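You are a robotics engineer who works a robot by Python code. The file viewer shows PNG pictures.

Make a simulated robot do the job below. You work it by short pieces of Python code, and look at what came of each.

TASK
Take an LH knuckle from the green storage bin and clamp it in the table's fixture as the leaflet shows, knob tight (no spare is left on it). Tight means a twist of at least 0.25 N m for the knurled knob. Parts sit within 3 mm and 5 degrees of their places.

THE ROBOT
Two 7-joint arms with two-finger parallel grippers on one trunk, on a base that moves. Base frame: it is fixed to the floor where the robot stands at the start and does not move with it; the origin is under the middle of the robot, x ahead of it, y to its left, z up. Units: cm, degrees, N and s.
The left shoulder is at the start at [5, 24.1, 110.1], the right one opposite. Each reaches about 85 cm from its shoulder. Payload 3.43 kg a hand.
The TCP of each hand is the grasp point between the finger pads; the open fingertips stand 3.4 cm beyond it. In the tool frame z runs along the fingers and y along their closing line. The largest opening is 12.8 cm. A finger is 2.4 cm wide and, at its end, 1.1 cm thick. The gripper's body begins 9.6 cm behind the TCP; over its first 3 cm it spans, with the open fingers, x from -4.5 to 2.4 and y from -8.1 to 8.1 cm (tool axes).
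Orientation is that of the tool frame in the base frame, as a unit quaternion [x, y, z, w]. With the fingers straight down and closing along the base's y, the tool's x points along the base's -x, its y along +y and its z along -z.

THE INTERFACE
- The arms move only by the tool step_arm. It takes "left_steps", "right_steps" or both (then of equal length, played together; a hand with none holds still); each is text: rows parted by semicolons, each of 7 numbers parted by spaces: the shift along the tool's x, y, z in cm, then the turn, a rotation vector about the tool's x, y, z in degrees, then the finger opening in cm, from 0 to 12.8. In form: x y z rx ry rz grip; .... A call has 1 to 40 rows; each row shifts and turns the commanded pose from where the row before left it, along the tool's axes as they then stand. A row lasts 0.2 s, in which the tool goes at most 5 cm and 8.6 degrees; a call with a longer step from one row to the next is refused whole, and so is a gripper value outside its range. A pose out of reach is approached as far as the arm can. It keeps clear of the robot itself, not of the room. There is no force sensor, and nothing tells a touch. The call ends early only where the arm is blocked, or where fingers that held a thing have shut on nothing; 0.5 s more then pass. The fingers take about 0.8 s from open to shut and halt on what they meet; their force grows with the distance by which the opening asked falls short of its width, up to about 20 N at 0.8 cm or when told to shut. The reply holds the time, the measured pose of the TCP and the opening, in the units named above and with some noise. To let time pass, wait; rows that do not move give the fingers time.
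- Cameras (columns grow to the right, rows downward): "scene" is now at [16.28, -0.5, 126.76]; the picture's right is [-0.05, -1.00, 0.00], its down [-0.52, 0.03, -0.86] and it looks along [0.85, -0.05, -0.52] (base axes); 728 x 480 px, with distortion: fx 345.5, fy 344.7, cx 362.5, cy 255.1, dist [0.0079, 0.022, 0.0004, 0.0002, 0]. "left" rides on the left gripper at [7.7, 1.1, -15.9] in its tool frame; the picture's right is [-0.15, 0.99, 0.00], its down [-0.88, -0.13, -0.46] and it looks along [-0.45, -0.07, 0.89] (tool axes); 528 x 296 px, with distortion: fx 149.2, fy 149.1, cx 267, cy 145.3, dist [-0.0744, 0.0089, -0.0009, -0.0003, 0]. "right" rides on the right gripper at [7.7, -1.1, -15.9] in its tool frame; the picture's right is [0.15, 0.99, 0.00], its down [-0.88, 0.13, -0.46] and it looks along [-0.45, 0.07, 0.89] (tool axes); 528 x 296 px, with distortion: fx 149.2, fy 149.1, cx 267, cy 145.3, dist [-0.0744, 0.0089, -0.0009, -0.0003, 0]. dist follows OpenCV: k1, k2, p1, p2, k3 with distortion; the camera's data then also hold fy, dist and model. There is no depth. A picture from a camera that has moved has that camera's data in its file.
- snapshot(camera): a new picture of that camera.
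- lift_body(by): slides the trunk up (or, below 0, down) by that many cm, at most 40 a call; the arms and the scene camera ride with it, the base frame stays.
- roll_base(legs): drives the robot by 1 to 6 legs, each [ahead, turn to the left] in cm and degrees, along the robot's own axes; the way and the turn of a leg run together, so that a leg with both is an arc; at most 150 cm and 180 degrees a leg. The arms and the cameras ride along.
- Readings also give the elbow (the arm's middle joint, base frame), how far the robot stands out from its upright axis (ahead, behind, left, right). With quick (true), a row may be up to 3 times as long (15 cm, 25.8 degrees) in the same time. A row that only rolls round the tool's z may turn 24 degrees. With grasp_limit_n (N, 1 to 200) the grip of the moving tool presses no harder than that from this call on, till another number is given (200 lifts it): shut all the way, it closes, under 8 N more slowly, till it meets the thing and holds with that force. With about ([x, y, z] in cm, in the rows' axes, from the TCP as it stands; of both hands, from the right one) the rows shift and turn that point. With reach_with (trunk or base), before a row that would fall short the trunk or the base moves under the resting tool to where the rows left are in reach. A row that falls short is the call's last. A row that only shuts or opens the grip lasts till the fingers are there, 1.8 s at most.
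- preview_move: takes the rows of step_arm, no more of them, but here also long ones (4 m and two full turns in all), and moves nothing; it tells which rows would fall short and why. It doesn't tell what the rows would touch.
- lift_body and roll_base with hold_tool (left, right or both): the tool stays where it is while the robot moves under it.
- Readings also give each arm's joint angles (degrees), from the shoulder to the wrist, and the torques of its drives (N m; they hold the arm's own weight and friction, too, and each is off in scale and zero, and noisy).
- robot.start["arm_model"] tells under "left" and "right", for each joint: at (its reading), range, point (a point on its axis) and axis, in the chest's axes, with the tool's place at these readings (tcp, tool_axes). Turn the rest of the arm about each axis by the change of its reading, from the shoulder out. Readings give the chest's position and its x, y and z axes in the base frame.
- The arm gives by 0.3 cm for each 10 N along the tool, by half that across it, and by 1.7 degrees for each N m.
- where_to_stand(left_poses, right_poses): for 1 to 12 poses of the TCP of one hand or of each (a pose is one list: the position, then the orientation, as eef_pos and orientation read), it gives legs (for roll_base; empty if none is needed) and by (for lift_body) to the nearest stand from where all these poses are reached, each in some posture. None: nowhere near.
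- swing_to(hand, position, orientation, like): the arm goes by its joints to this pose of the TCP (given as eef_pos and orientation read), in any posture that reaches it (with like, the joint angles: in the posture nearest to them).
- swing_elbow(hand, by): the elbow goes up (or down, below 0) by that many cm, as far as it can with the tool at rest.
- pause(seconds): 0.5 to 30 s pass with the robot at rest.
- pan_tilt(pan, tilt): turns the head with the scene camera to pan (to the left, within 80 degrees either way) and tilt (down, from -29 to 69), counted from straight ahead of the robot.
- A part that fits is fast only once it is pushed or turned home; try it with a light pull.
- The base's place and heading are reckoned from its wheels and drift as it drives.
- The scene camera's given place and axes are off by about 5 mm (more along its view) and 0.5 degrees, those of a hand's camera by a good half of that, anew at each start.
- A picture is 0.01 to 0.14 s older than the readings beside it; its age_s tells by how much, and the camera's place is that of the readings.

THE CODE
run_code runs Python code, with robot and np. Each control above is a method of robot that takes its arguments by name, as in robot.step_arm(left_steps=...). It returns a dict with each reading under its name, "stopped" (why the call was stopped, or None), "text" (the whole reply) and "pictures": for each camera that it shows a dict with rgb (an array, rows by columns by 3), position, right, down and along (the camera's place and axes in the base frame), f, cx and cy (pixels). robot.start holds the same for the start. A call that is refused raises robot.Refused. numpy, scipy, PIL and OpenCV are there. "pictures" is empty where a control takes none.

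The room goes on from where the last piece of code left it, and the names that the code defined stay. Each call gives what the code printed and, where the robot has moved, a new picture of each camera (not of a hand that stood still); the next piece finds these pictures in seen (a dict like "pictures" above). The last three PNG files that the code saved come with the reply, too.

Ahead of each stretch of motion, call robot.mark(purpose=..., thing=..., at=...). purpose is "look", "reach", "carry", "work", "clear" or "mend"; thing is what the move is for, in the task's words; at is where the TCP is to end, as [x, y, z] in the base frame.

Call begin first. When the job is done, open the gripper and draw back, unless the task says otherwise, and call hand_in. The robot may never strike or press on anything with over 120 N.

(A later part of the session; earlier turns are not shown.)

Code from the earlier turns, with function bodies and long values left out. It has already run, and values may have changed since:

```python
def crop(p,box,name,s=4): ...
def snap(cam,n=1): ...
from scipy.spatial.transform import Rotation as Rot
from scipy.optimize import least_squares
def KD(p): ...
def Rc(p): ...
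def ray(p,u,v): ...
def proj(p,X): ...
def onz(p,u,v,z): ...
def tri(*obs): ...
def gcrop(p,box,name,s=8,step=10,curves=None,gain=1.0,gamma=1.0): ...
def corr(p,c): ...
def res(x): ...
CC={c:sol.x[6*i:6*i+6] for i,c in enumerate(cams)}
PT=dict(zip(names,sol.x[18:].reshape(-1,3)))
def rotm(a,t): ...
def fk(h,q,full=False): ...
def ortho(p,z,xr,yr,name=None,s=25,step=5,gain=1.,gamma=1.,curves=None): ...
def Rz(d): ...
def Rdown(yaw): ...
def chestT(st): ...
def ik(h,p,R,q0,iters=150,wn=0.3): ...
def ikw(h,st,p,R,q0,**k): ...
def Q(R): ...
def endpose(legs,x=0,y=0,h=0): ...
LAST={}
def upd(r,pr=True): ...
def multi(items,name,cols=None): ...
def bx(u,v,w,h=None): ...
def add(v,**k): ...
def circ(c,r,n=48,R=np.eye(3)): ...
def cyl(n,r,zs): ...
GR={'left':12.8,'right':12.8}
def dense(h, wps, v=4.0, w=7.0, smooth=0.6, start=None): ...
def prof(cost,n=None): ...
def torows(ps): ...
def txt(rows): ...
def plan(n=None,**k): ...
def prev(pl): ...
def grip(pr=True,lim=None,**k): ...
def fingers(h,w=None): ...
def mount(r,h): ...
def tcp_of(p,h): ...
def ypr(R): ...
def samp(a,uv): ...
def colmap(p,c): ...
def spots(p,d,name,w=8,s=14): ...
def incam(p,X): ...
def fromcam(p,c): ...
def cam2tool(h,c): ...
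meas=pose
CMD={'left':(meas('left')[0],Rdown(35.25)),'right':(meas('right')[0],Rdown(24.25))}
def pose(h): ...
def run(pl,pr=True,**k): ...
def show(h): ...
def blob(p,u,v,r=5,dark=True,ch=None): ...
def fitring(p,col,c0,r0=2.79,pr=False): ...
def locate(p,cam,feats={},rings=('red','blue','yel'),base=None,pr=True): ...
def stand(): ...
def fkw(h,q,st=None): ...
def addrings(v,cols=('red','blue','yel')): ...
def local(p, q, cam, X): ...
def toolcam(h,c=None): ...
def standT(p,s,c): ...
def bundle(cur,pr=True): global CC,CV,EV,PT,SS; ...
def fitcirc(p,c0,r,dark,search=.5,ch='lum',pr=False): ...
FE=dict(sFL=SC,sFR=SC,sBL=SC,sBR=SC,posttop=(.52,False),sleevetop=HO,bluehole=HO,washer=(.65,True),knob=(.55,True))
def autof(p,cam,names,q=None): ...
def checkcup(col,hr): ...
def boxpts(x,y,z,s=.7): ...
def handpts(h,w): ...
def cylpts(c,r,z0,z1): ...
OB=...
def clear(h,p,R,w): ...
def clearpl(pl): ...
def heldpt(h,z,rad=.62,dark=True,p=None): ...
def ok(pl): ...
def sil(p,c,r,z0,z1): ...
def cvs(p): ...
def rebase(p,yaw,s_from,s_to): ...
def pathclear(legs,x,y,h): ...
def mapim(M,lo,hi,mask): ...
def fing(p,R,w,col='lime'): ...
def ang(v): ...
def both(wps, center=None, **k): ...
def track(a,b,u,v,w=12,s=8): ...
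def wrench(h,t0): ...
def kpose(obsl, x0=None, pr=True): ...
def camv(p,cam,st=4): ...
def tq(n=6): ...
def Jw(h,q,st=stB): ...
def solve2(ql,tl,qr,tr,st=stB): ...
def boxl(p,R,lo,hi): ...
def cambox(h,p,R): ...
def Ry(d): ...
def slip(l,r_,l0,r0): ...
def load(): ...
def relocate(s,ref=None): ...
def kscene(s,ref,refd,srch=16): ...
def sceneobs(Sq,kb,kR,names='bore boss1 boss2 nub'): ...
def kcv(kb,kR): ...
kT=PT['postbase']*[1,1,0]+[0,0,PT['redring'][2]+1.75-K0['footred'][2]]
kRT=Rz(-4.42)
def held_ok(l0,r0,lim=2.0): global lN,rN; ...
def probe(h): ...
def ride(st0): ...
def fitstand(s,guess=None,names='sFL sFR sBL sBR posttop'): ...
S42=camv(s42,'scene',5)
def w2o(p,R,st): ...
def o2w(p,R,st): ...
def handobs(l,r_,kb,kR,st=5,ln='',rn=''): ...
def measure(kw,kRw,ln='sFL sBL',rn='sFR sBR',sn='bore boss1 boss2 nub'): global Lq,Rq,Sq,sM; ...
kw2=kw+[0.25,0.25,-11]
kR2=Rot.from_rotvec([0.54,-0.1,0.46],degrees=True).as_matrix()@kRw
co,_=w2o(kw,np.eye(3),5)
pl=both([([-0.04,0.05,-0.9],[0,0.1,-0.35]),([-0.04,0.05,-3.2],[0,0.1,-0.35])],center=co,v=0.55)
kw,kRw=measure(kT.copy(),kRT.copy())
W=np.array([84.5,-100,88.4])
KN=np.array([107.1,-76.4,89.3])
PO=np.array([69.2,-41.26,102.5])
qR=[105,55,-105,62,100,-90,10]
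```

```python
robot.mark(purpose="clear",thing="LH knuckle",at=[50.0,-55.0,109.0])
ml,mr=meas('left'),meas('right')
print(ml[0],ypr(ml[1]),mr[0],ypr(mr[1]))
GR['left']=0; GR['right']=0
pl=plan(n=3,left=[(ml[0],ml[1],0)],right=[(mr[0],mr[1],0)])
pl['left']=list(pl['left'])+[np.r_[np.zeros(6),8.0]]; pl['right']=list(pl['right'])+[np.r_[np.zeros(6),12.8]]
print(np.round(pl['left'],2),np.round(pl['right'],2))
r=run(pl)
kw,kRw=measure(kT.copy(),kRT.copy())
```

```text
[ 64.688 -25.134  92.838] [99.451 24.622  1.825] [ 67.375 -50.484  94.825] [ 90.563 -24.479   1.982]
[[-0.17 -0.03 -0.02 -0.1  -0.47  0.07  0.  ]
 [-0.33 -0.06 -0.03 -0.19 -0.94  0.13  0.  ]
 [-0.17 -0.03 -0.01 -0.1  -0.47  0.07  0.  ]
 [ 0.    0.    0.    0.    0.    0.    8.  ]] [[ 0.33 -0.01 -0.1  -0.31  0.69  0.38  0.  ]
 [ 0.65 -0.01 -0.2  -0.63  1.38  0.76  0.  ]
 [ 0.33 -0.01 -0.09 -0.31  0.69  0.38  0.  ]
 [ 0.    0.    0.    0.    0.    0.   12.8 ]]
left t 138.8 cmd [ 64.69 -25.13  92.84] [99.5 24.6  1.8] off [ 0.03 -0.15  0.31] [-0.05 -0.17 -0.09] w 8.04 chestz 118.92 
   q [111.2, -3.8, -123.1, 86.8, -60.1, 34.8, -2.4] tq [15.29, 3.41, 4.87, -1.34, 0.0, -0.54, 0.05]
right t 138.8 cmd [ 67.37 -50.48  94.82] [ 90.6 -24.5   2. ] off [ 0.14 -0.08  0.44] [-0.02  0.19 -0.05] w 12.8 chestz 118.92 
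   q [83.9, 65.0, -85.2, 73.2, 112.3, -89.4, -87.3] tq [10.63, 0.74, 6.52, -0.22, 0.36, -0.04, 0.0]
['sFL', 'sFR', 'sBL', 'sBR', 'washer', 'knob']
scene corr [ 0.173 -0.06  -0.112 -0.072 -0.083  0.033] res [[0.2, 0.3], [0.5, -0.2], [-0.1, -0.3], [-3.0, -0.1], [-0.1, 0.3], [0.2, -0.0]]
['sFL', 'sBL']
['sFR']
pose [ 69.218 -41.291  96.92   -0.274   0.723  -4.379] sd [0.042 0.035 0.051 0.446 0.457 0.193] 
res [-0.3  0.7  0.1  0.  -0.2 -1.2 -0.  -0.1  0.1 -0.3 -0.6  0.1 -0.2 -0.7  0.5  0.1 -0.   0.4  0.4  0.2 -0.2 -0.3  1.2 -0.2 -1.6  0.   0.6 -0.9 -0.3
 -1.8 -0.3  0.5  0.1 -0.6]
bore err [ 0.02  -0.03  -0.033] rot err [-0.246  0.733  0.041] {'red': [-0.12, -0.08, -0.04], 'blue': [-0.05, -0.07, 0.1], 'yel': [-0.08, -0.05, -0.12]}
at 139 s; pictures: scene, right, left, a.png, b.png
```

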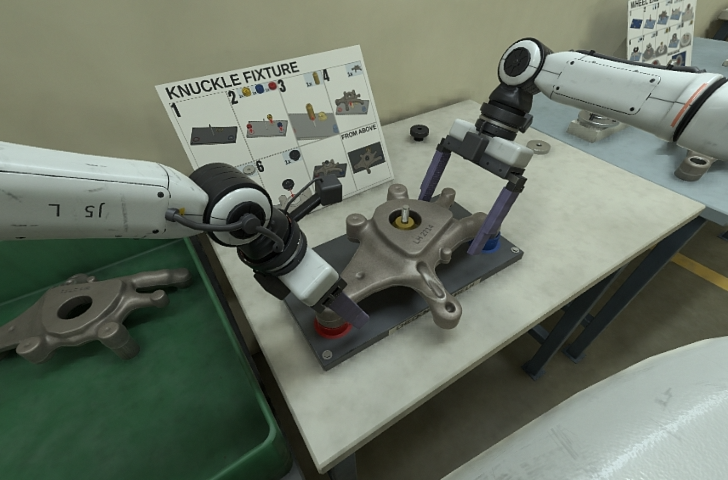

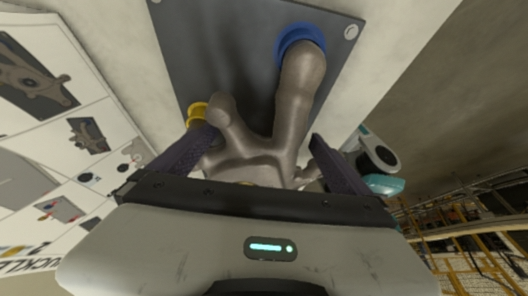

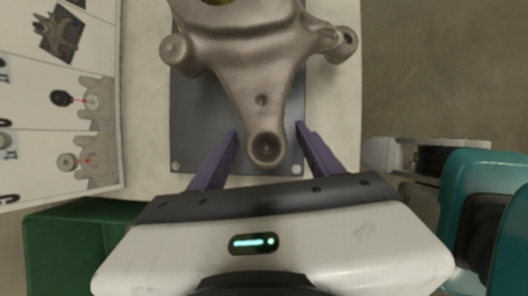

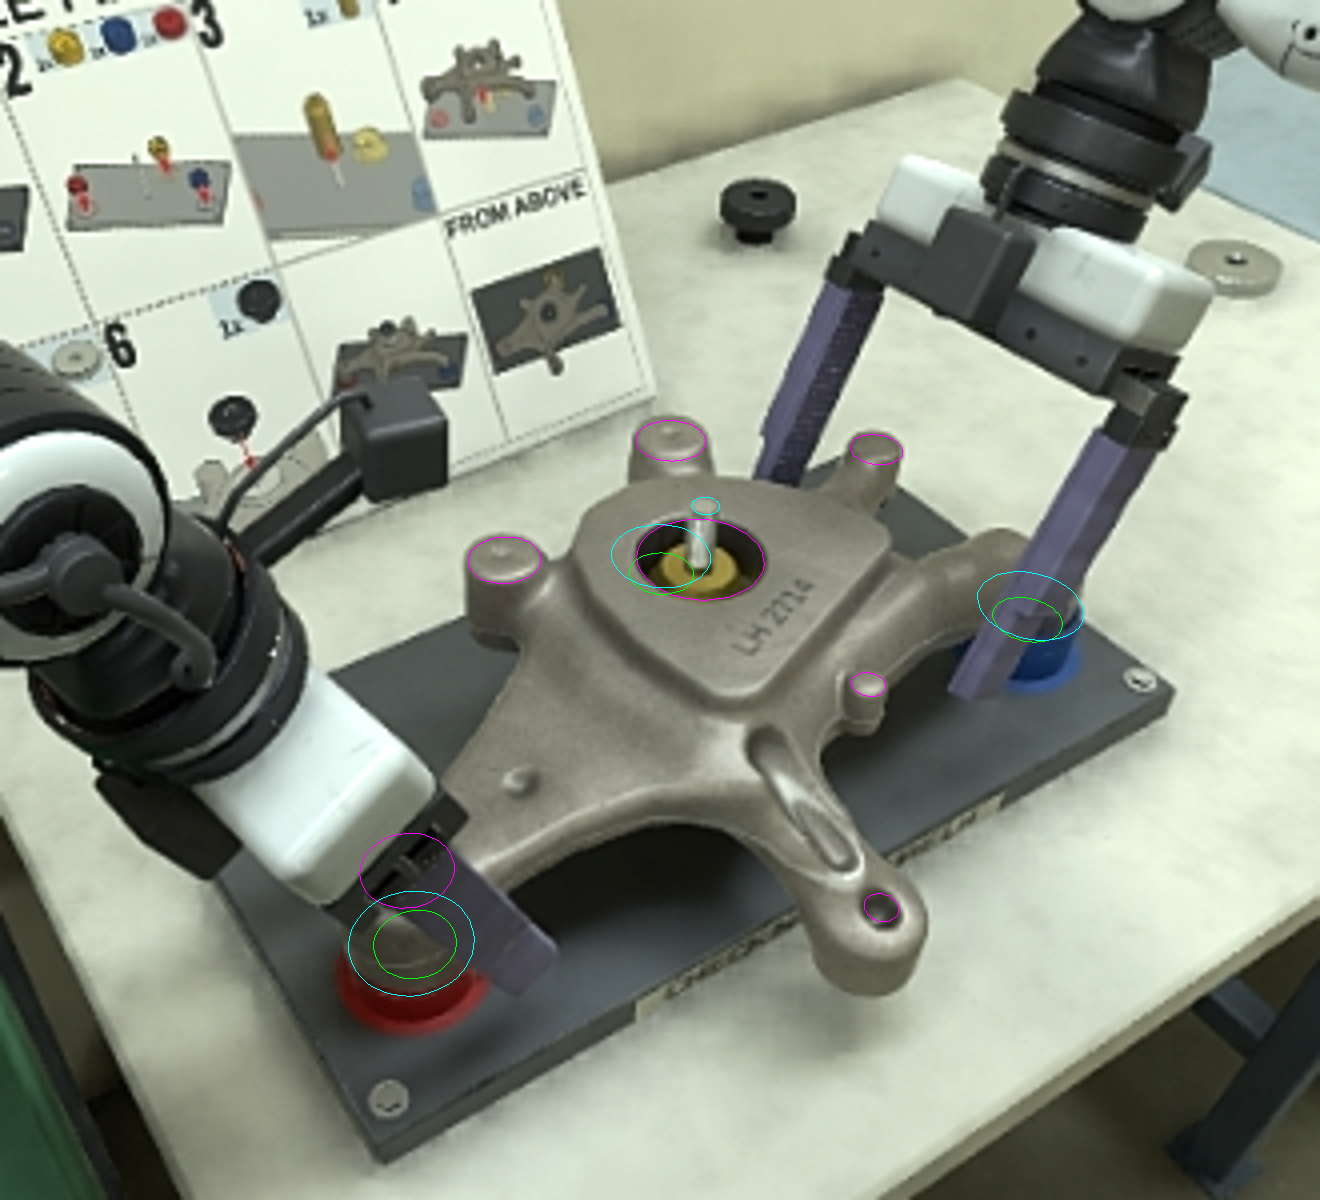

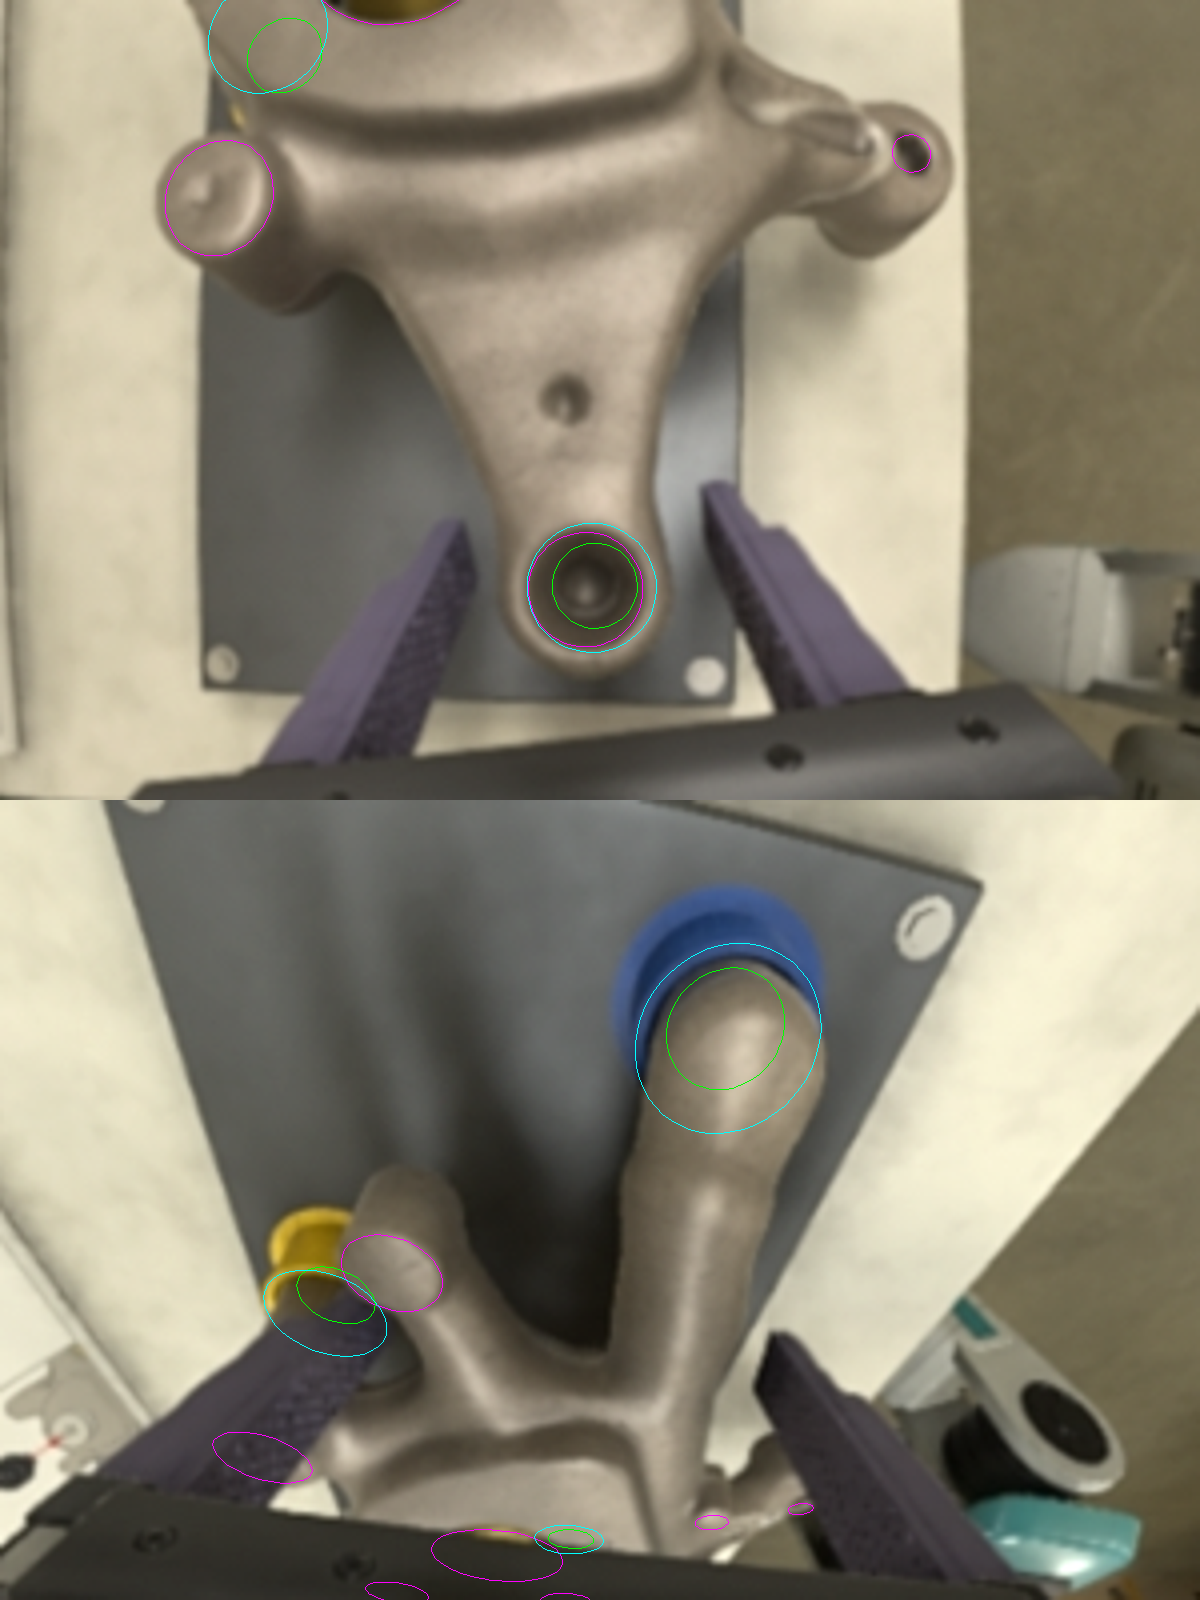

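```python
D=OB['leaf'].data; print(D.min(0),D.max(0))
for z0 in (85,100,110,115,120):
    m=D[:,2]>z0
    if m.any(): print(z0,D[m].min(0),D[m].max(0))
st=stand(); c,Rb=chestT(st)
pL,RL=pose('left'); pR,RR=pose('right')
parkR=c+Rb@np.array([26,-46,0]); parkR[2]=109
parkL=c+Rb@np.array([37,14,0]); parkL[2]=108
qL0=LAST['left_joint angles']; qR0=LAST['right_joint angles']
for yaw in (60,75): print(ikw('right',st,parkR,Rdown(yaw),qR0))
for yaw in (100,130): print(ikw('left',st,parkL,Rdown(yaw),qL0)); print(ikw('left',st,parkL,Rz(yaw-99.5)@RL,qL0))
pl=plan(left=[(pL-8*RL[:,2],RL,8,2.5),(pL-14*RL[:,2]+[-1,3,0],RL,8),(parkL,Rz(25)@RL,8)],right=[(pR-9*RR[:,2],RR,12.8,2.5),(pR-13*RR[:,2]+[-3,0,0.5],RR,12.8),(parkR,Rdown(70),8.5)])
print(ok(pl)); print(prev(pl)['text']); clearpl(pl)
legs=[[0,92],[-51,19],[0,-61]]
x,y,h=LAST['robot x, y, heading']; print(pathclear(legs,x,y,h))
print(np.round(pl['right'],1))
```

```text
[ 93.144 -57.351  85.084] [109.228 -15.012 111.119]
85 [ 93.144 -57.351  85.084] [109.228 -15.012 111.119]
100 [101.882 -57.061 100.087] [109.228 -15.012 111.119]
110 [107.794 -56.865 110.206] [109.228 -15.012 111.119]
(array([ 41.607, 120.388, -29.945, 121.561, 117.067, -91.021, -50.355]), np.float64(1.4222615711562998e-14), np.float64(22.438693755922927), array([ 15.078, -58.747, 131.156]))
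(array([ 41.619, 120.372, -29.947, 121.559, 117.057, -91.036, -65.348]), np.float64(1.7772265763674992e-14), np.float64(22.44149184718698), array([ 15.08 , -58.751, 131.149]))
(array([ 123.934,   38.884, -104.232,  115.64 ,  -63.164,   86.236,   -3.445]), np.float64(2.5643280944017708e-14), np.float64(28.36005656410771), array([ 51.416,  32.351, 132.666]))
(array([112.52 ,  59.687, -93.921, 124.1  , -65.196,  72.666, -12.023]), np.float64(3.931268554641459e-14), np.float64(19.900425617692534), array([ 46.768,  40.503, 125.45 ]))
(array([ 124.062,   38.861, -104.385,  115.635,  -63.099,   86.143,   26.499]), np.float64(2.3363710632059265e-14), np.float64(28.36488608653538), array([ 51.392,  32.344, 132.713]))
(array([115.702,  59.456, -93.812, 133.202, -78.12 ,  71.882,  28.981]), np.float64(3.5425714137527784e-14), np.float64(10.79792608670948), array([ 46.469,  40.453, 126.382]))
rows [13, 13] every row is in reach
True
rows [13, 13] every row is in reach
every row is in reach
left {'leaf': (24.0, 0), 'sleeve': (52.0, 0), 'post': (13.3, 0), 'knob': (59.4, 0)}
right {'leaf': (20.5, 0), 'sleeve': (25.3, 0), 'post': (7.9, 0), 'knob': (37.1, 0)}
[(np.float64(29.3), [22.4, -7.8, 87.8]), (np.float64(29.2), [28.8, -58.2, 106.8]), (np.float64(43.2), [28.8, -58.2, 45.8])]
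[[-0.   0.  -0.8  0.   0.   0.  12.8]
 [-0.   0.  -1.5  0.   0.   0.  12.8]
 [-0.   0.  -2.3  0.   0.   0.  12.8]
 [-0.   0.  -2.3  0.   0.   0.  12.8]
 [-0.   0.5 -2.4  0.   0.   0.  12.8]
 [-0.1  1.7 -2.5  0.   0.   0.  12.8]
 [-0.2  2.8 -1.5  0.6  2.4  2.  12.4]
 [-0.1  3.5 -0.4  1.1  4.3  3.7 11.6]
 [ 0.2  3.6 -0.3  1.1  4.3  3.7 10.8]
 [ 0.4  3.6 -0.3  1.1  4.3  3.7 10.1]
 [ 0.7  3.5 -0.3  1.1  4.3  3.7  9.3]
 [ 0.6  2.3 -0.2  0.8  2.9  2.5  8.8]
 [ 0.4  1.1 -0.1  0.4  1.4  1.2  8.5]]
at 139 s; pictures: scene
```

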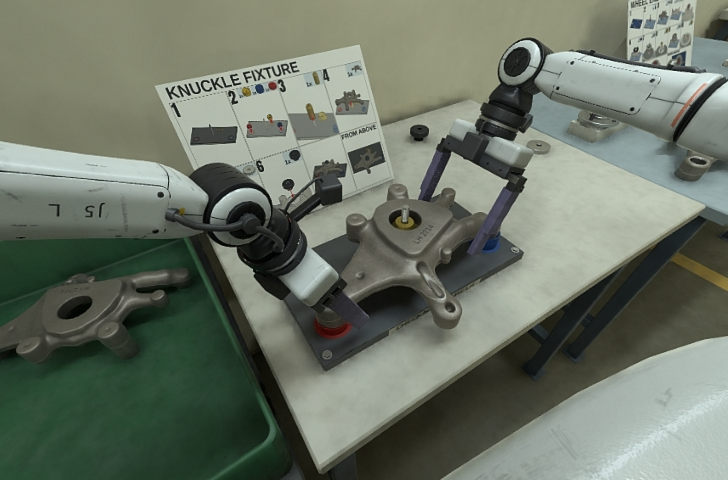

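```python
parkR=c+Rb@np.array([35,-52,0]); parkR[2]=109
parkL=c+Rb@np.array([40,15,0]); parkL[2]=107
robot.mark(purpose="clear",thing="LH knuckle",at=parkR.round(1).tolist())
print(ikw('right',st,parkR,Rdown(75),qR0))
pl=plan(left=[(pL-8*RL[:,2],RL,8,2.5),(pL-13*RL[:,2]+[-0.5,2,0],RL,8),(parkL,Rdown(100),8)],right=[(pR-9*RR[:,2],RR,12.8,2.5),(pR-13*RR[:,2]+[-2,-0.5,0.3],RR,12.8),(parkR,Rdown(75),8.5)])
assert ok(pl)
r=run(pl)
sK=snap('scene',5); SqK=locate(sK,'scene',autof(sK,'scene','sFL sFR sBL washer knob posttop',q=dict(S42,rgb=sK['rgb'])),rings=(),base=S42)
gcrop(SqK,(230,130,560,380),'a.png',4,gain=1.3,step=0)
print(LAST['stands out'],LAST['left_elbow'],LAST['right_elbow'])
```

```text
(array([ 106.975,   88.009,  -82.235,   97.62 ,   94.126, -114.405,  -68.486]), np.float64(2.4842956698302314e-14), np.float64(0.5947419037464954), array([ 26.179, -63.207, 120.074]))
rows [13, 13] every row is in reach
left t 141.9 cmd [ 63.17   4.39 107.  ] [100.   0.  -0.] off [ 0.19 -0.14  0.16] [-0.15 -0.01  0.02] w 8.04 chestz 118.91 
   q [137.4, 32.3, -125.3, 110.1, -54.3, 73.7, -16.0] tq [11.29, -1.73, 4.63, -2.55, 0.07, 0.06, 0.0]
right t 141.9 cmd [ 53.49 -62.1  109.  ] [75.  0. -0.] off [ 0.03 -0.21  0.37] [-0.03  0.14 -0.02] w 8.5 chestz 118.91 
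   q [104.0, 87.6, -78.5, 97.0, 94.0, -115.3, -68.9] tq [5.79, -2.82, 6.08, -0.31, -0.18, 0.1, 0.03]
['sFL', 'sFR', 'sBL', 'washer', 'knob', 'posttop']
scene corr [ 0.244 -0.084 -0.177 -0.094 -0.121  0.071] res [[0.0, 0.2], [0.2, -0.3], [-0.4, -0.1], [-0.2, 0.2], [0.0, -0.0], [0.2, 0.0]]
[47.0, 28.0, 46.3, 62.1] [48.91, 29.78, 137.94] [26.27, -63.42, 120.25]
at 142 s; pictures: scene, right, left, a.png
```

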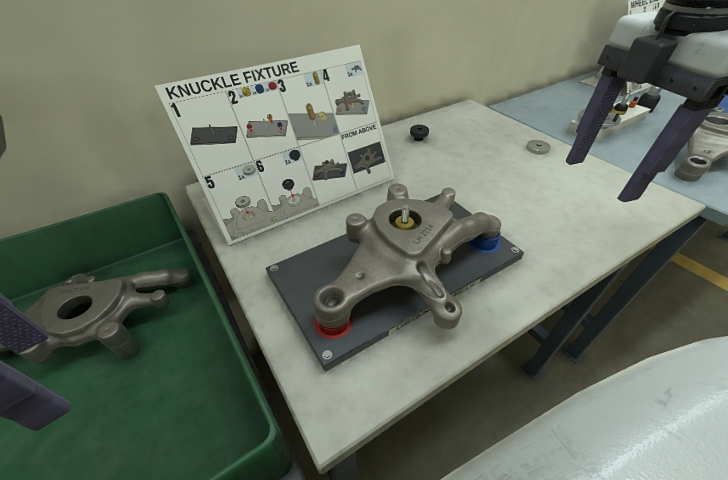

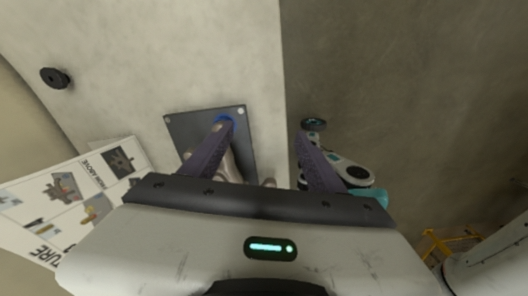

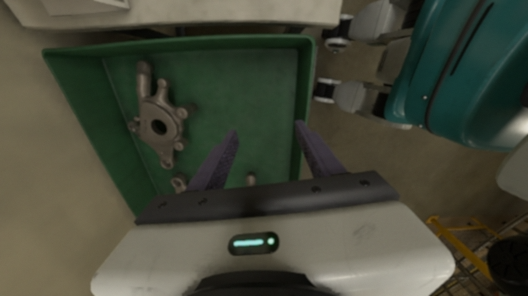

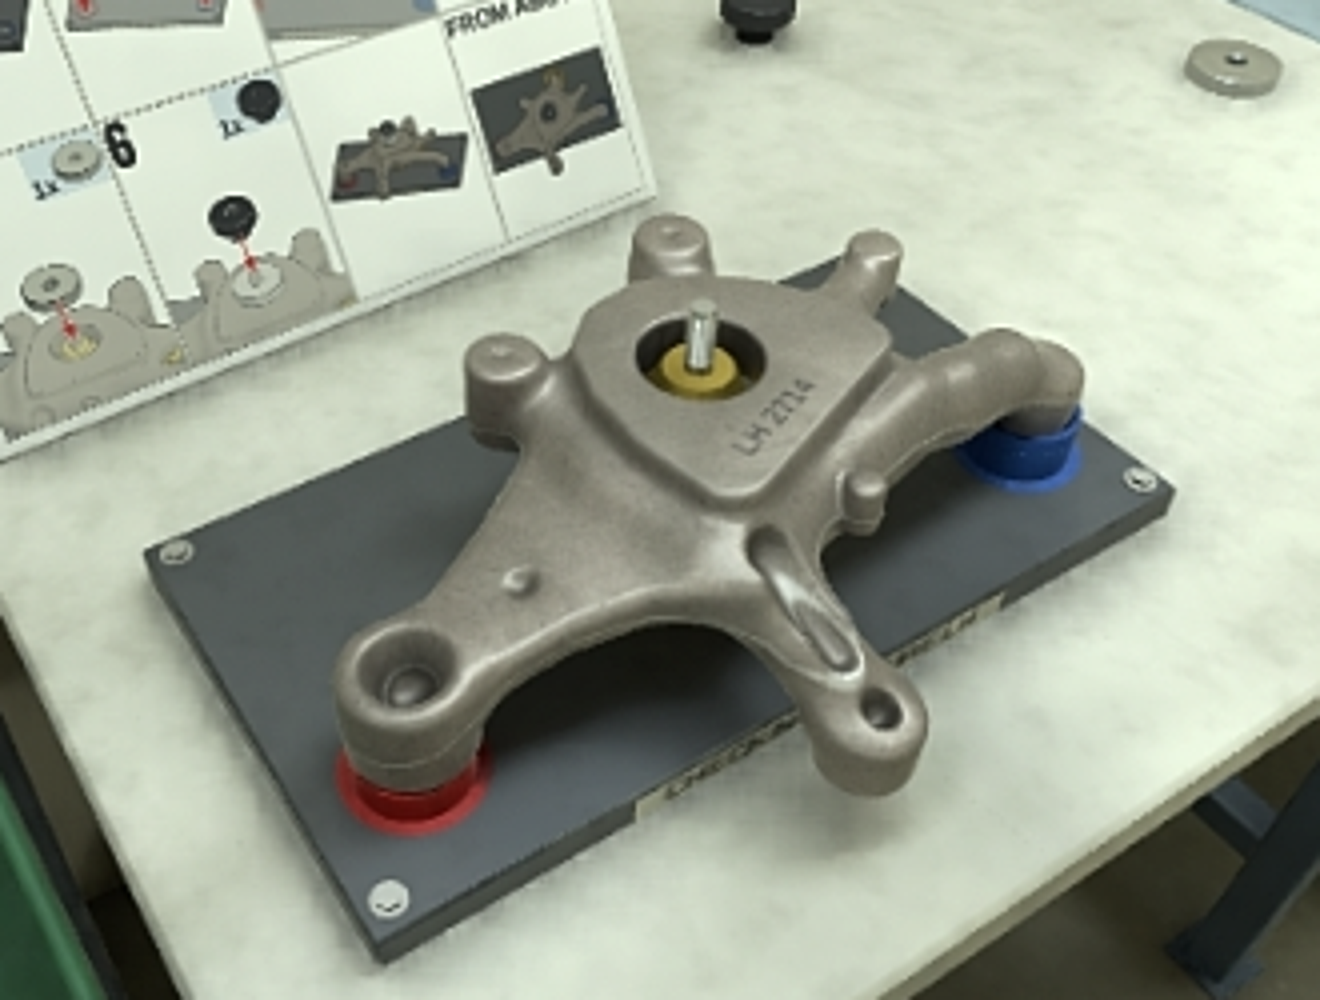

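```python
P0=robot.start['pictures']
multi([(P0['scene'],(0,0,728,480),1,dict(step=0)),(P0['left'],(0,0,528,296),1,dict(step=0,gain=1.5))],'a.png',2)
gcrop(snap('left',3),(0,0,528,296),'b.png',2,step=0,gain=1.8)
```

```text
at 142 s; pictures: a.png, b.png
```

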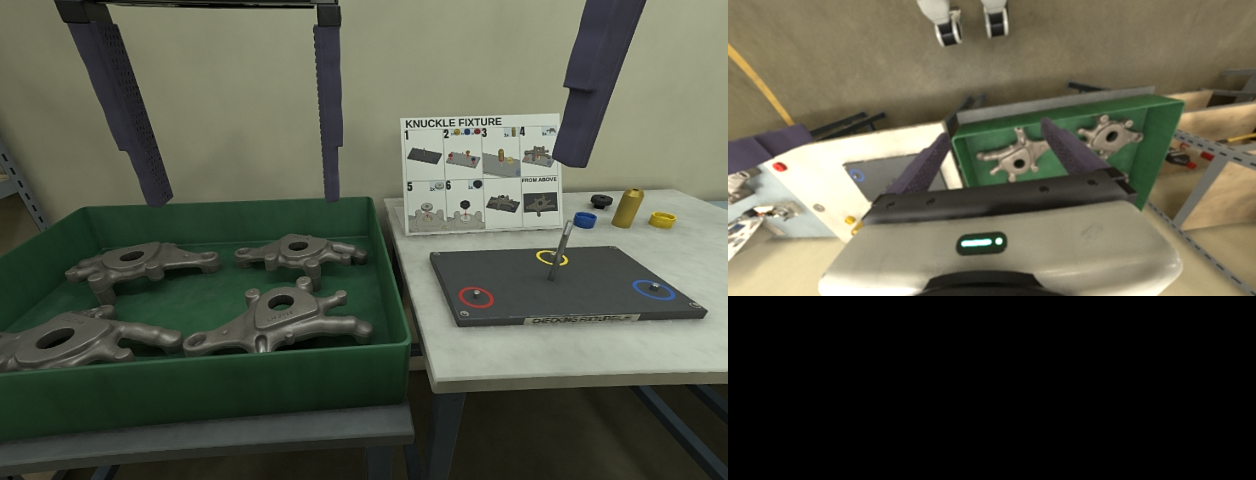

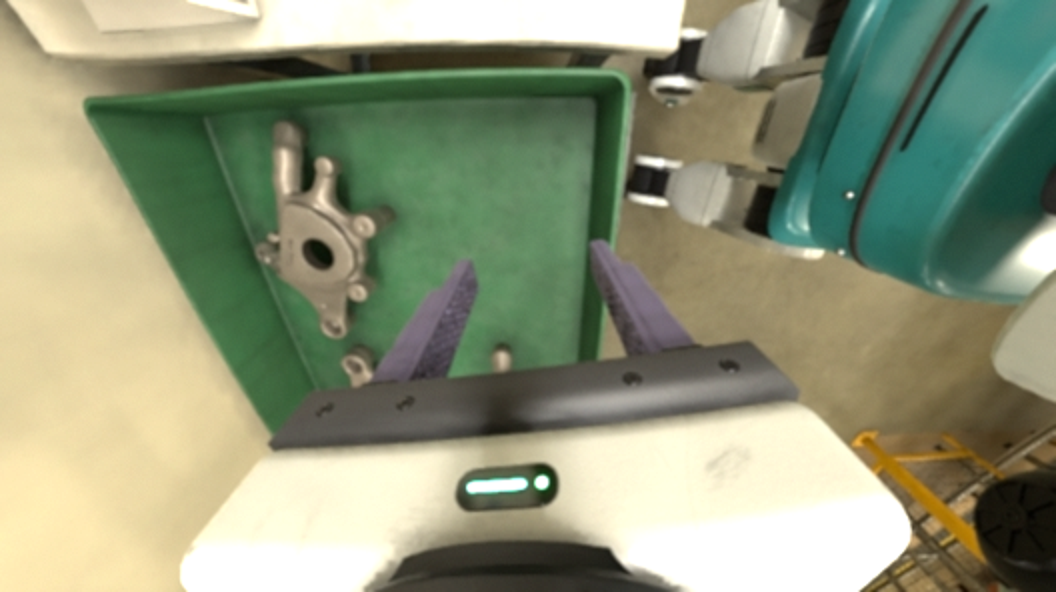

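```python
robot.mark(purpose="reach",thing="washer",at=[84.5,-100.0,88.4])
st0=stand()
r=upd(robot.roll_base(legs=[[0,92],[-51,19],[0,-61]]))
print(r['stopped'], stand())
ride(st0);
```

```text
t 153.0 stopped stopped in leg 2: the robot was blocked (the scanner: something stands in the base's way); the commanded pose is now the measured one base [28.6, -54.12, 107.0] chest [28.26, -54.3, 119.04]
left [  2.34 -20.41 107.22] ypr [-149.038   -0.031    0.11 ] w 8.04 
   q [ 137.3   32.3 -125.2  110.2  -54.4   73.7  -15.9] tq [12.1  -1.1   4.59 -2.38  0.06  0.   -0.04]
right [ 67.78  -5.59 109.48] ypr [-173.812   -0.121    0.108] w 8.5 
   q [ 103.8   87.6  -78.3   97.    94.  -115.3  -68.8] tq [ 5.94 -3.05  6.37 -0.53 -0.08  0.    0.  ]
stopped in leg 2: the robot was blocked (the scanner: something stands in the base's way); the commanded pose is now the measured one (28.26, -54.3, np.float64(107.06692437689928), 119.04)
left t 153.0 cmd [  2.19 -20.48 107.13] [-148.9   -0.     0. ] off [0.22 0.1  0.07] [-0.03 -0.02 -0.03] w 8.04 chestz 119.04 
   q [137.3, 32.3, -125.2, 110.2, -54.4, 73.7, -15.9] tq [12.1, -1.1, 4.59, -2.38, 0.06, 0.0, -0.04]
right t 153.0 cmd [ 67.71  -5.6  109.13] [-173.9    0.    -0. ] off [0.04 0.06 0.28] [-0.07  0.02  0.06] w 8.5 chestz 119.04 
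   q [103.8, 87.6, -78.3, 97.0, 94.0, -115.3, -68.8] tq [5.94, -3.05, 6.37, -0.53, -0.08, 0.0, 0.0]
at 153 s; pictures: scene, right, left
```

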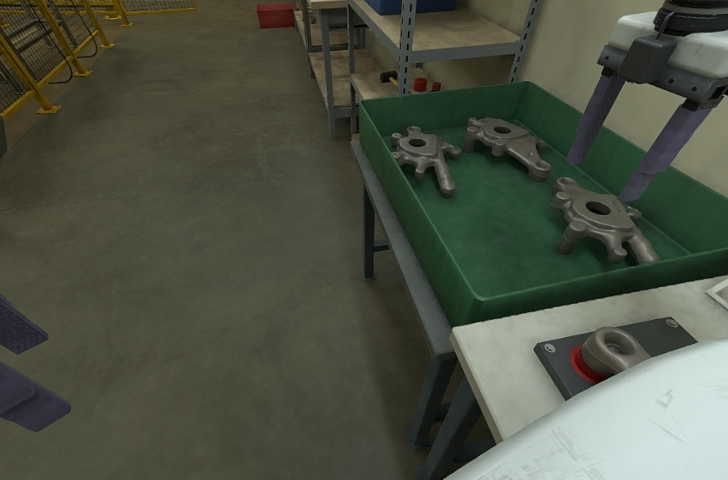

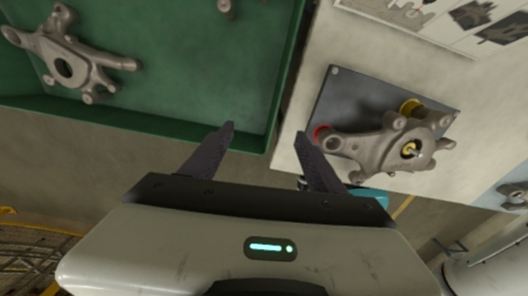

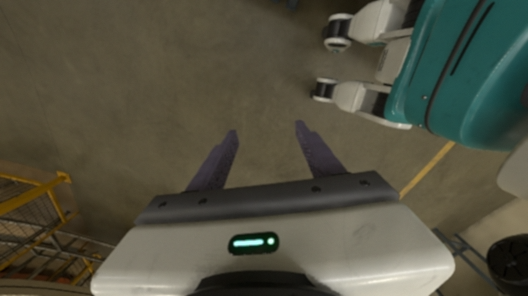

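```python
for hd in (45,48,52):
    st=(28.5,-54.2,hd,119)
    print(st)
    for n,p,yaw in (('W',W,100),('K',KN,150),('K+',KN+[0,0,10],150),('P',PO,200)):
        q,e,mg,el=ikw('right',st,p,Rdown(yaw),[105,55,-105,62,100,-90,-90]); print('  ',n,np.round(q),np.round(e,2),np.round(mg),np.round(el))
st0=stand()
r=upd(robot.roll_base(legs=[[0,-59]]))
ride(st0);
```

```text
(28.5, -54.2, 45, 119)
   W [  73.  125. -101.   83.  104.  -67. -101.] 0.0 22.0 [ 57. -97. 123.]
   K [  81.   72.  -91.   38.   96.  -82. -139.] 0.0 33.0 [ 78. -80. 117.]
   K+ [ 101.   73.  -98.   39.   90.  -94. -139.] 0.0 21.0 [ 77. -80. 121.]
   P [ 114.   50. -104.  120.  106.  -87.  -87.] 0.0 24.0 [ 79. -70. 127.]
(28.5, -54.2, 48, 119)
   W [  72.  129. -103.   82.  107.  -65. -104.] 0.0 18.0 [ 57. -96. 124.]
   K [  80.   77.  -91.   41.   97.  -81. -139.] 0.0 33.0 [ 78. -80. 117.]
   K+ [ 102.   78.  -97.   42.   88.  -95. -138.] 0.0 20.0 [ 77. -81. 120.]
   P [ 114.   55. -104.  123.  105.  -88.  -86.] 0.0 21.0 [ 80. -69. 127.]
(28.5, -54.2, 52, 119)
   W [  70.  133. -106.   80.  111.  -62. -108.] 0.0 14.0 [ 58. -95. 125.]
   K [  78.   85.  -91.   45.   99.  -80. -139.] 0.0 33.0 [ 78. -80. 118.]
   K+ [ 100.   85.  -92.   46.   85.  -96. -138.] 0.0 19.0 [ 78. -81. 120.]
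   P [ 115.   61. -103.  126.  105.  -90.  -84.] 0.0 18.0 [ 81. -69. 126.]
t 156.2 stopped None base [28.51, -54.31, 46.0] chest [28.26, -54.28, 119.04]
left [ 45.34 -15.07 107.15] ypr [150.093  -0.03   -0.111] w 8.04 
   q [ 137.3   32.3 -125.2  110.2  -54.4   73.7  -15.9] tq [12.32 -0.57  4.52 -2.04  0.05 -0.07 -0.02]
right [ 90.11 -65.16 109.53] ypr [125.23   -0.049   0.154] w 8.5 
   q [ 103.6   87.6  -78.1   97.    94.  -115.3  -68.8] tq [ 5.57 -3.42  6.03 -0.64 -0.14 -0.1   0.04]
left t 156.2 cmd [ 45.16 -15.07 107.13] [150.1   0.    0. ] off [ 0.28 -0.03  0.02] [ 0.01 -0.04 -0.04] w 8.04 chestz 119.04 
   q [137.3, 32.3, -125.2, 110.2, -54.4, 73.7, -15.9] tq [12.32, -0.57, 4.52, -2.04, 0.05, -0.07, -0.02]
right t 156.2 cmd [ 89.99 -65.11 109.13] [125.1   0.   -0. ] off [ 0.09 -0.03  0.34] [-0.08  0.12  0.04] w 8.5 chestz 119.04 
   q [103.6, 87.6, -78.1, 97.0, 94.0, -115.3, -68.8] tq [5.57, -3.42, 6.03, -0.64, -0.14, -0.1, 0.04]
at 156 s; pictures: scene, right, left
```

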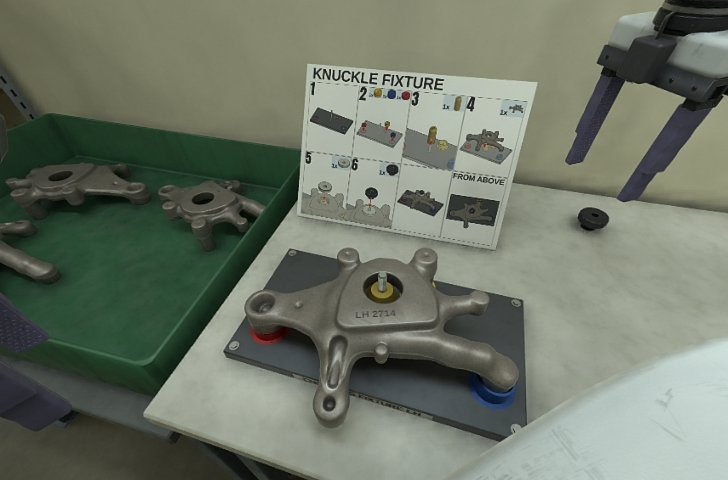

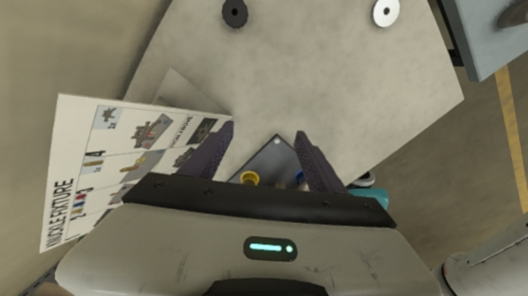

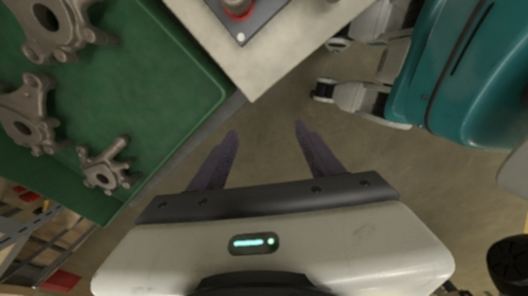

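```python
s60=snap('scene',6); r60=snap('right',6); l60=snap('left',4)
q0=corr(s60,CC['scene'])
U0={'sFL':(234,345),'sFR':(516,429),'sBL':(292,252.5),'sBR':(516,302),'posttop':(382.5,273.5)}
so=least_squares(lambda x:np.r_[np.concatenate([(proj(standT(q0,x,(70,-45)),PT[n])[0]-U0[n]) for n in U0]),x/[3,3,.25,.3,.3,3]],np.zeros(6)); print(so.x,so.fun.round(1))
SS[6]=fitstand(s60,so.x,'sFL sBL sBR posttop knob')
S60=camv(s60,'scene',6); R60=camv(r60,'right',6)
cv=kcv(kT,kRT)+[(circ(PT[n],FE[n][0]),'cyan') for n in 'sFL sFR sBL sBR posttop knob washer'.split()]+[(circ(PT['washer'],2.95),'cyan'),(circ(PT['knob'],2.45),'cyan')]
gcrop(S60,(210,190,620,450),'a.png',3,gain=1.3,curves=cv,step=0)
multi([(R60,(200,0,420,50),6,dict(curves=cv,step=0)),(R60,(200,125,330,200),8,dict(step=0,gain=1.5))],'b.png',1)
gcrop(S60,(295,150,505,245),'c.png',7,gain=1.3,step=0)
for n in ('washer','knob','sBR'):
    uv=fitcirc(R60,PT[n],*FE[n],search=1.2); print(n,uv,None if uv is None else onz(R60,*uv,PT[n][2])-PT[n])
```

```text
[-0.319 -1.199  0.057  0.065  0.019 -0.762] [-0.2 -0.2  0.4 -0.1  0.1 -0.2 -0.3  0.2 -0.   0.2 -0.1 -0.4  0.2  0.2  0.1 -0.3]
['sFL', 'sBL', 'sBR', 'posttop', 'knob'] [-0.265 -1.214  0.049  0.168 -0.15  -0.751] [-0.2 -0.3 -0.1  0.1  0.  -0.8  0.2  0.7  0.1  0.2 -0.1 -0.6  0.2  0.6 -0.5 -0.5]
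washer (np.float64(386.08282430033853), np.float64(10.709602671621326)) [-0.182  0.271  0.   ]
knob (np.float64(234.11106213300795), np.float64(11.550438375042981)) [-0.185  0.179  0.   ]
sBR (np.float64(276.63888749598607), np.float64(140.53587314123465)) [-0.101  0.124  0.   ]
at 156 s; pictures: a.png, b.png, c.png
```

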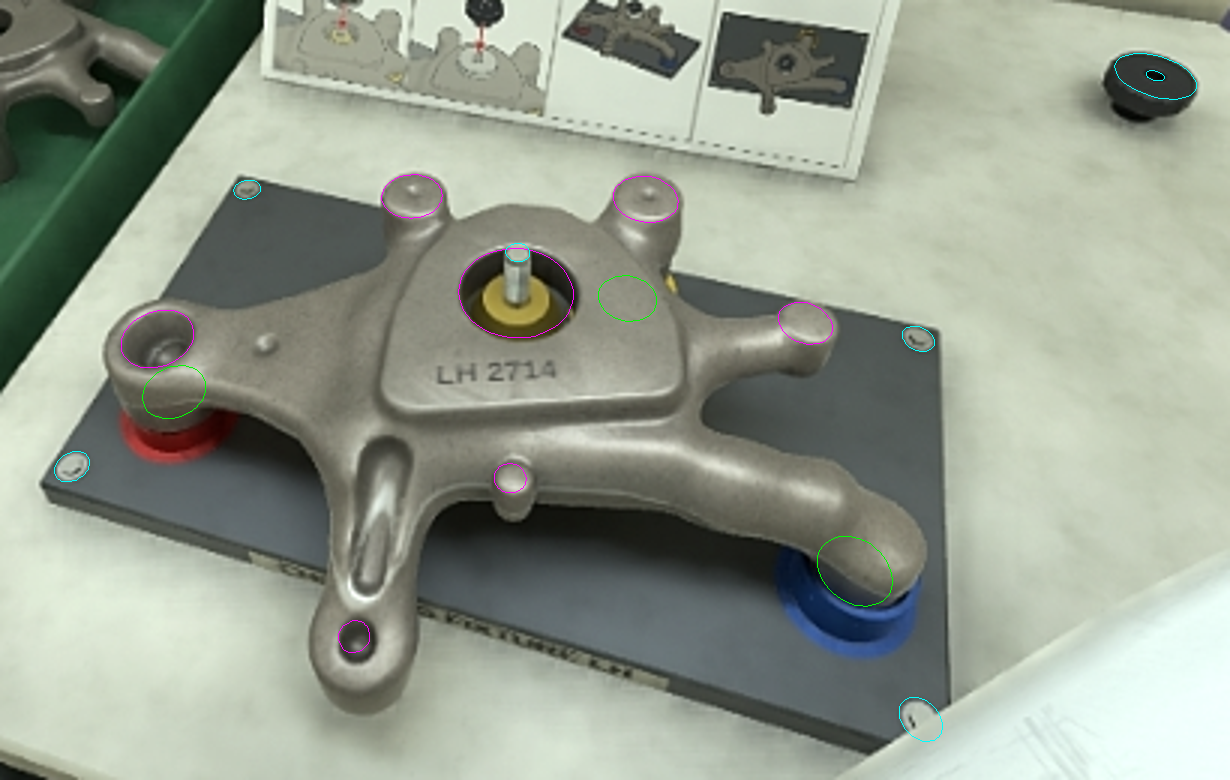

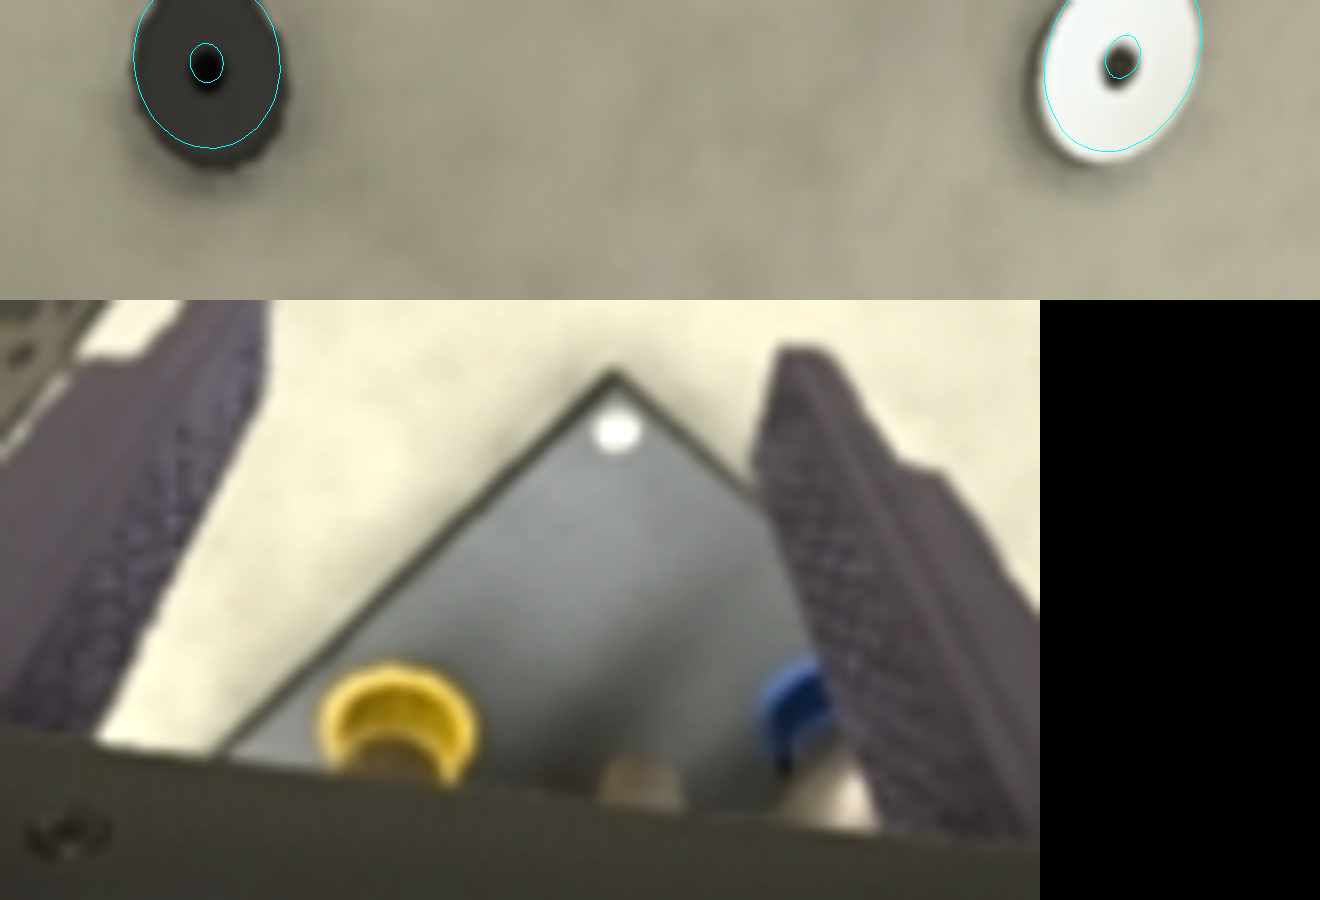

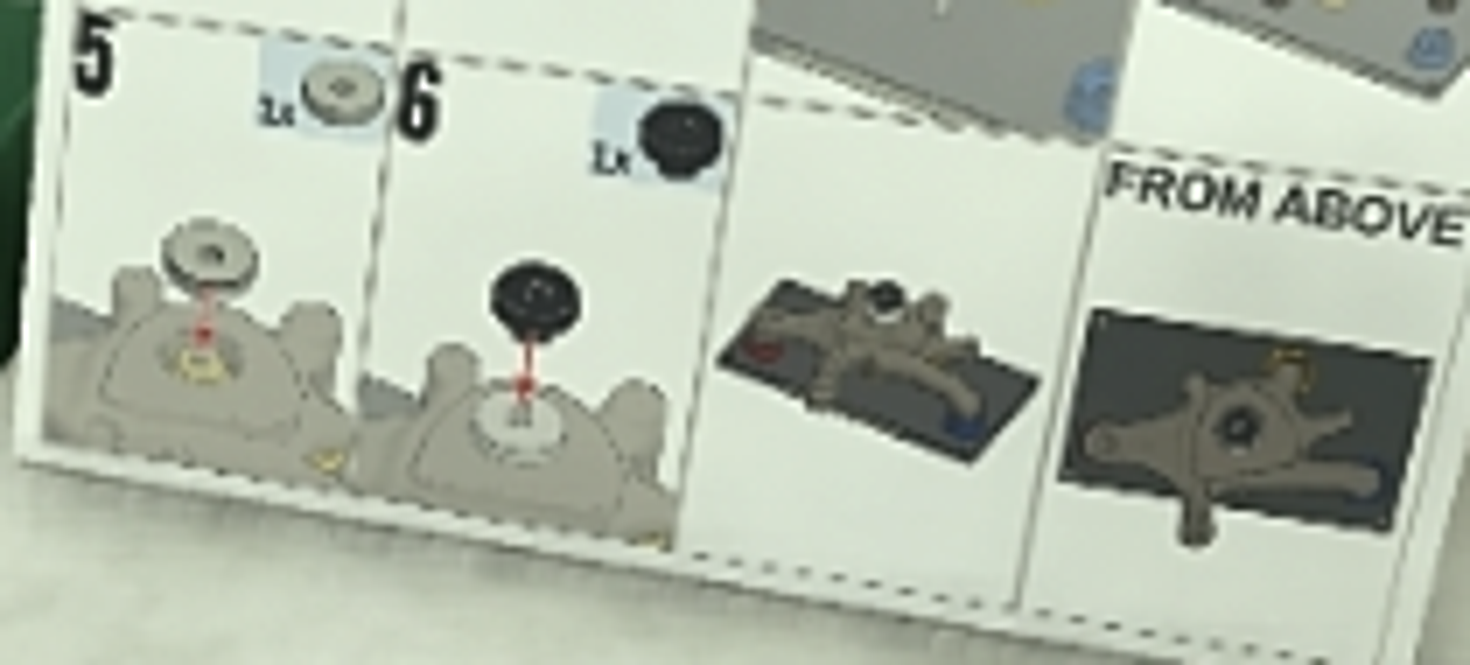

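```python
for h in CMD: CMD[h]=meas(h)
pw,Rw=w2o(np.array([84.4,-99.8,92.3]),Rdown(105),6)
robot.mark(purpose="reach",thing="washer",at=(pw-[0,0,3.9]).round(1).tolist())
p0=pose('right')[0]
pl=plan(right=[(pw+[0.5,4,4],Rdown(108),8.5),(pw,Rdown(105.75),8.5,2.5)])
print(prev(pl)['text'])
assert ok(pl)
r=run(pl)
r61=snap('right',6); R61=camv(r61,'right',6)
uv=fitcirc(R61,PT['washer'],2.95,False,search=1.0,pr=True); uvh=fitcirc(R61,PT['washer'],.65,True,search=1.0,pr=True); print(uv,uvh)
for u in (uv,uvh):
    if u: print(onz(R61,*u,85.8))
print('tcp world',o2w(*meas('right'),6)[0])
gcrop(R61,(170,60,370,190),'a.png',7,curves=[(circ(PT['washer'],2.95),'cyan'),(circ(PT['washer'],.65),'cyan')],step=10)
```

```text
rows [13] every row is in reach
every row is in reach
rows [13] every row is in reach
right t 159.1 cmd [ 85.38 -98.37  92.37] [105.8   0.    0. ] off [-0.01 -0.06 -0.16] [0.14 0.22 0.32] w 8.5 chestz 119.04 
   q [93.7, 127.9, -96.0, 84.2, 88.2, -86.9, -103.6] tq [-3.21, -0.71, 6.88, 0.09, -0.14, 0.09, 0.06]
36 [0.076 0.016 0.207] 0.09470489080412536
36 [ 0.041 -0.121  0.346] 0.08261778094386116
(np.float64(264.37943471688277), np.float64(125.65155291400255)) (np.float64(264.27998860795583), np.float64(125.65494081955384))
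[ 84.399 -99.792  85.8  ]
[ 84.413 -99.785  85.8  ]
tcp world [ 84.386 -99.854  92.141]
at 159 s; pictures: scene, right, a.png
```

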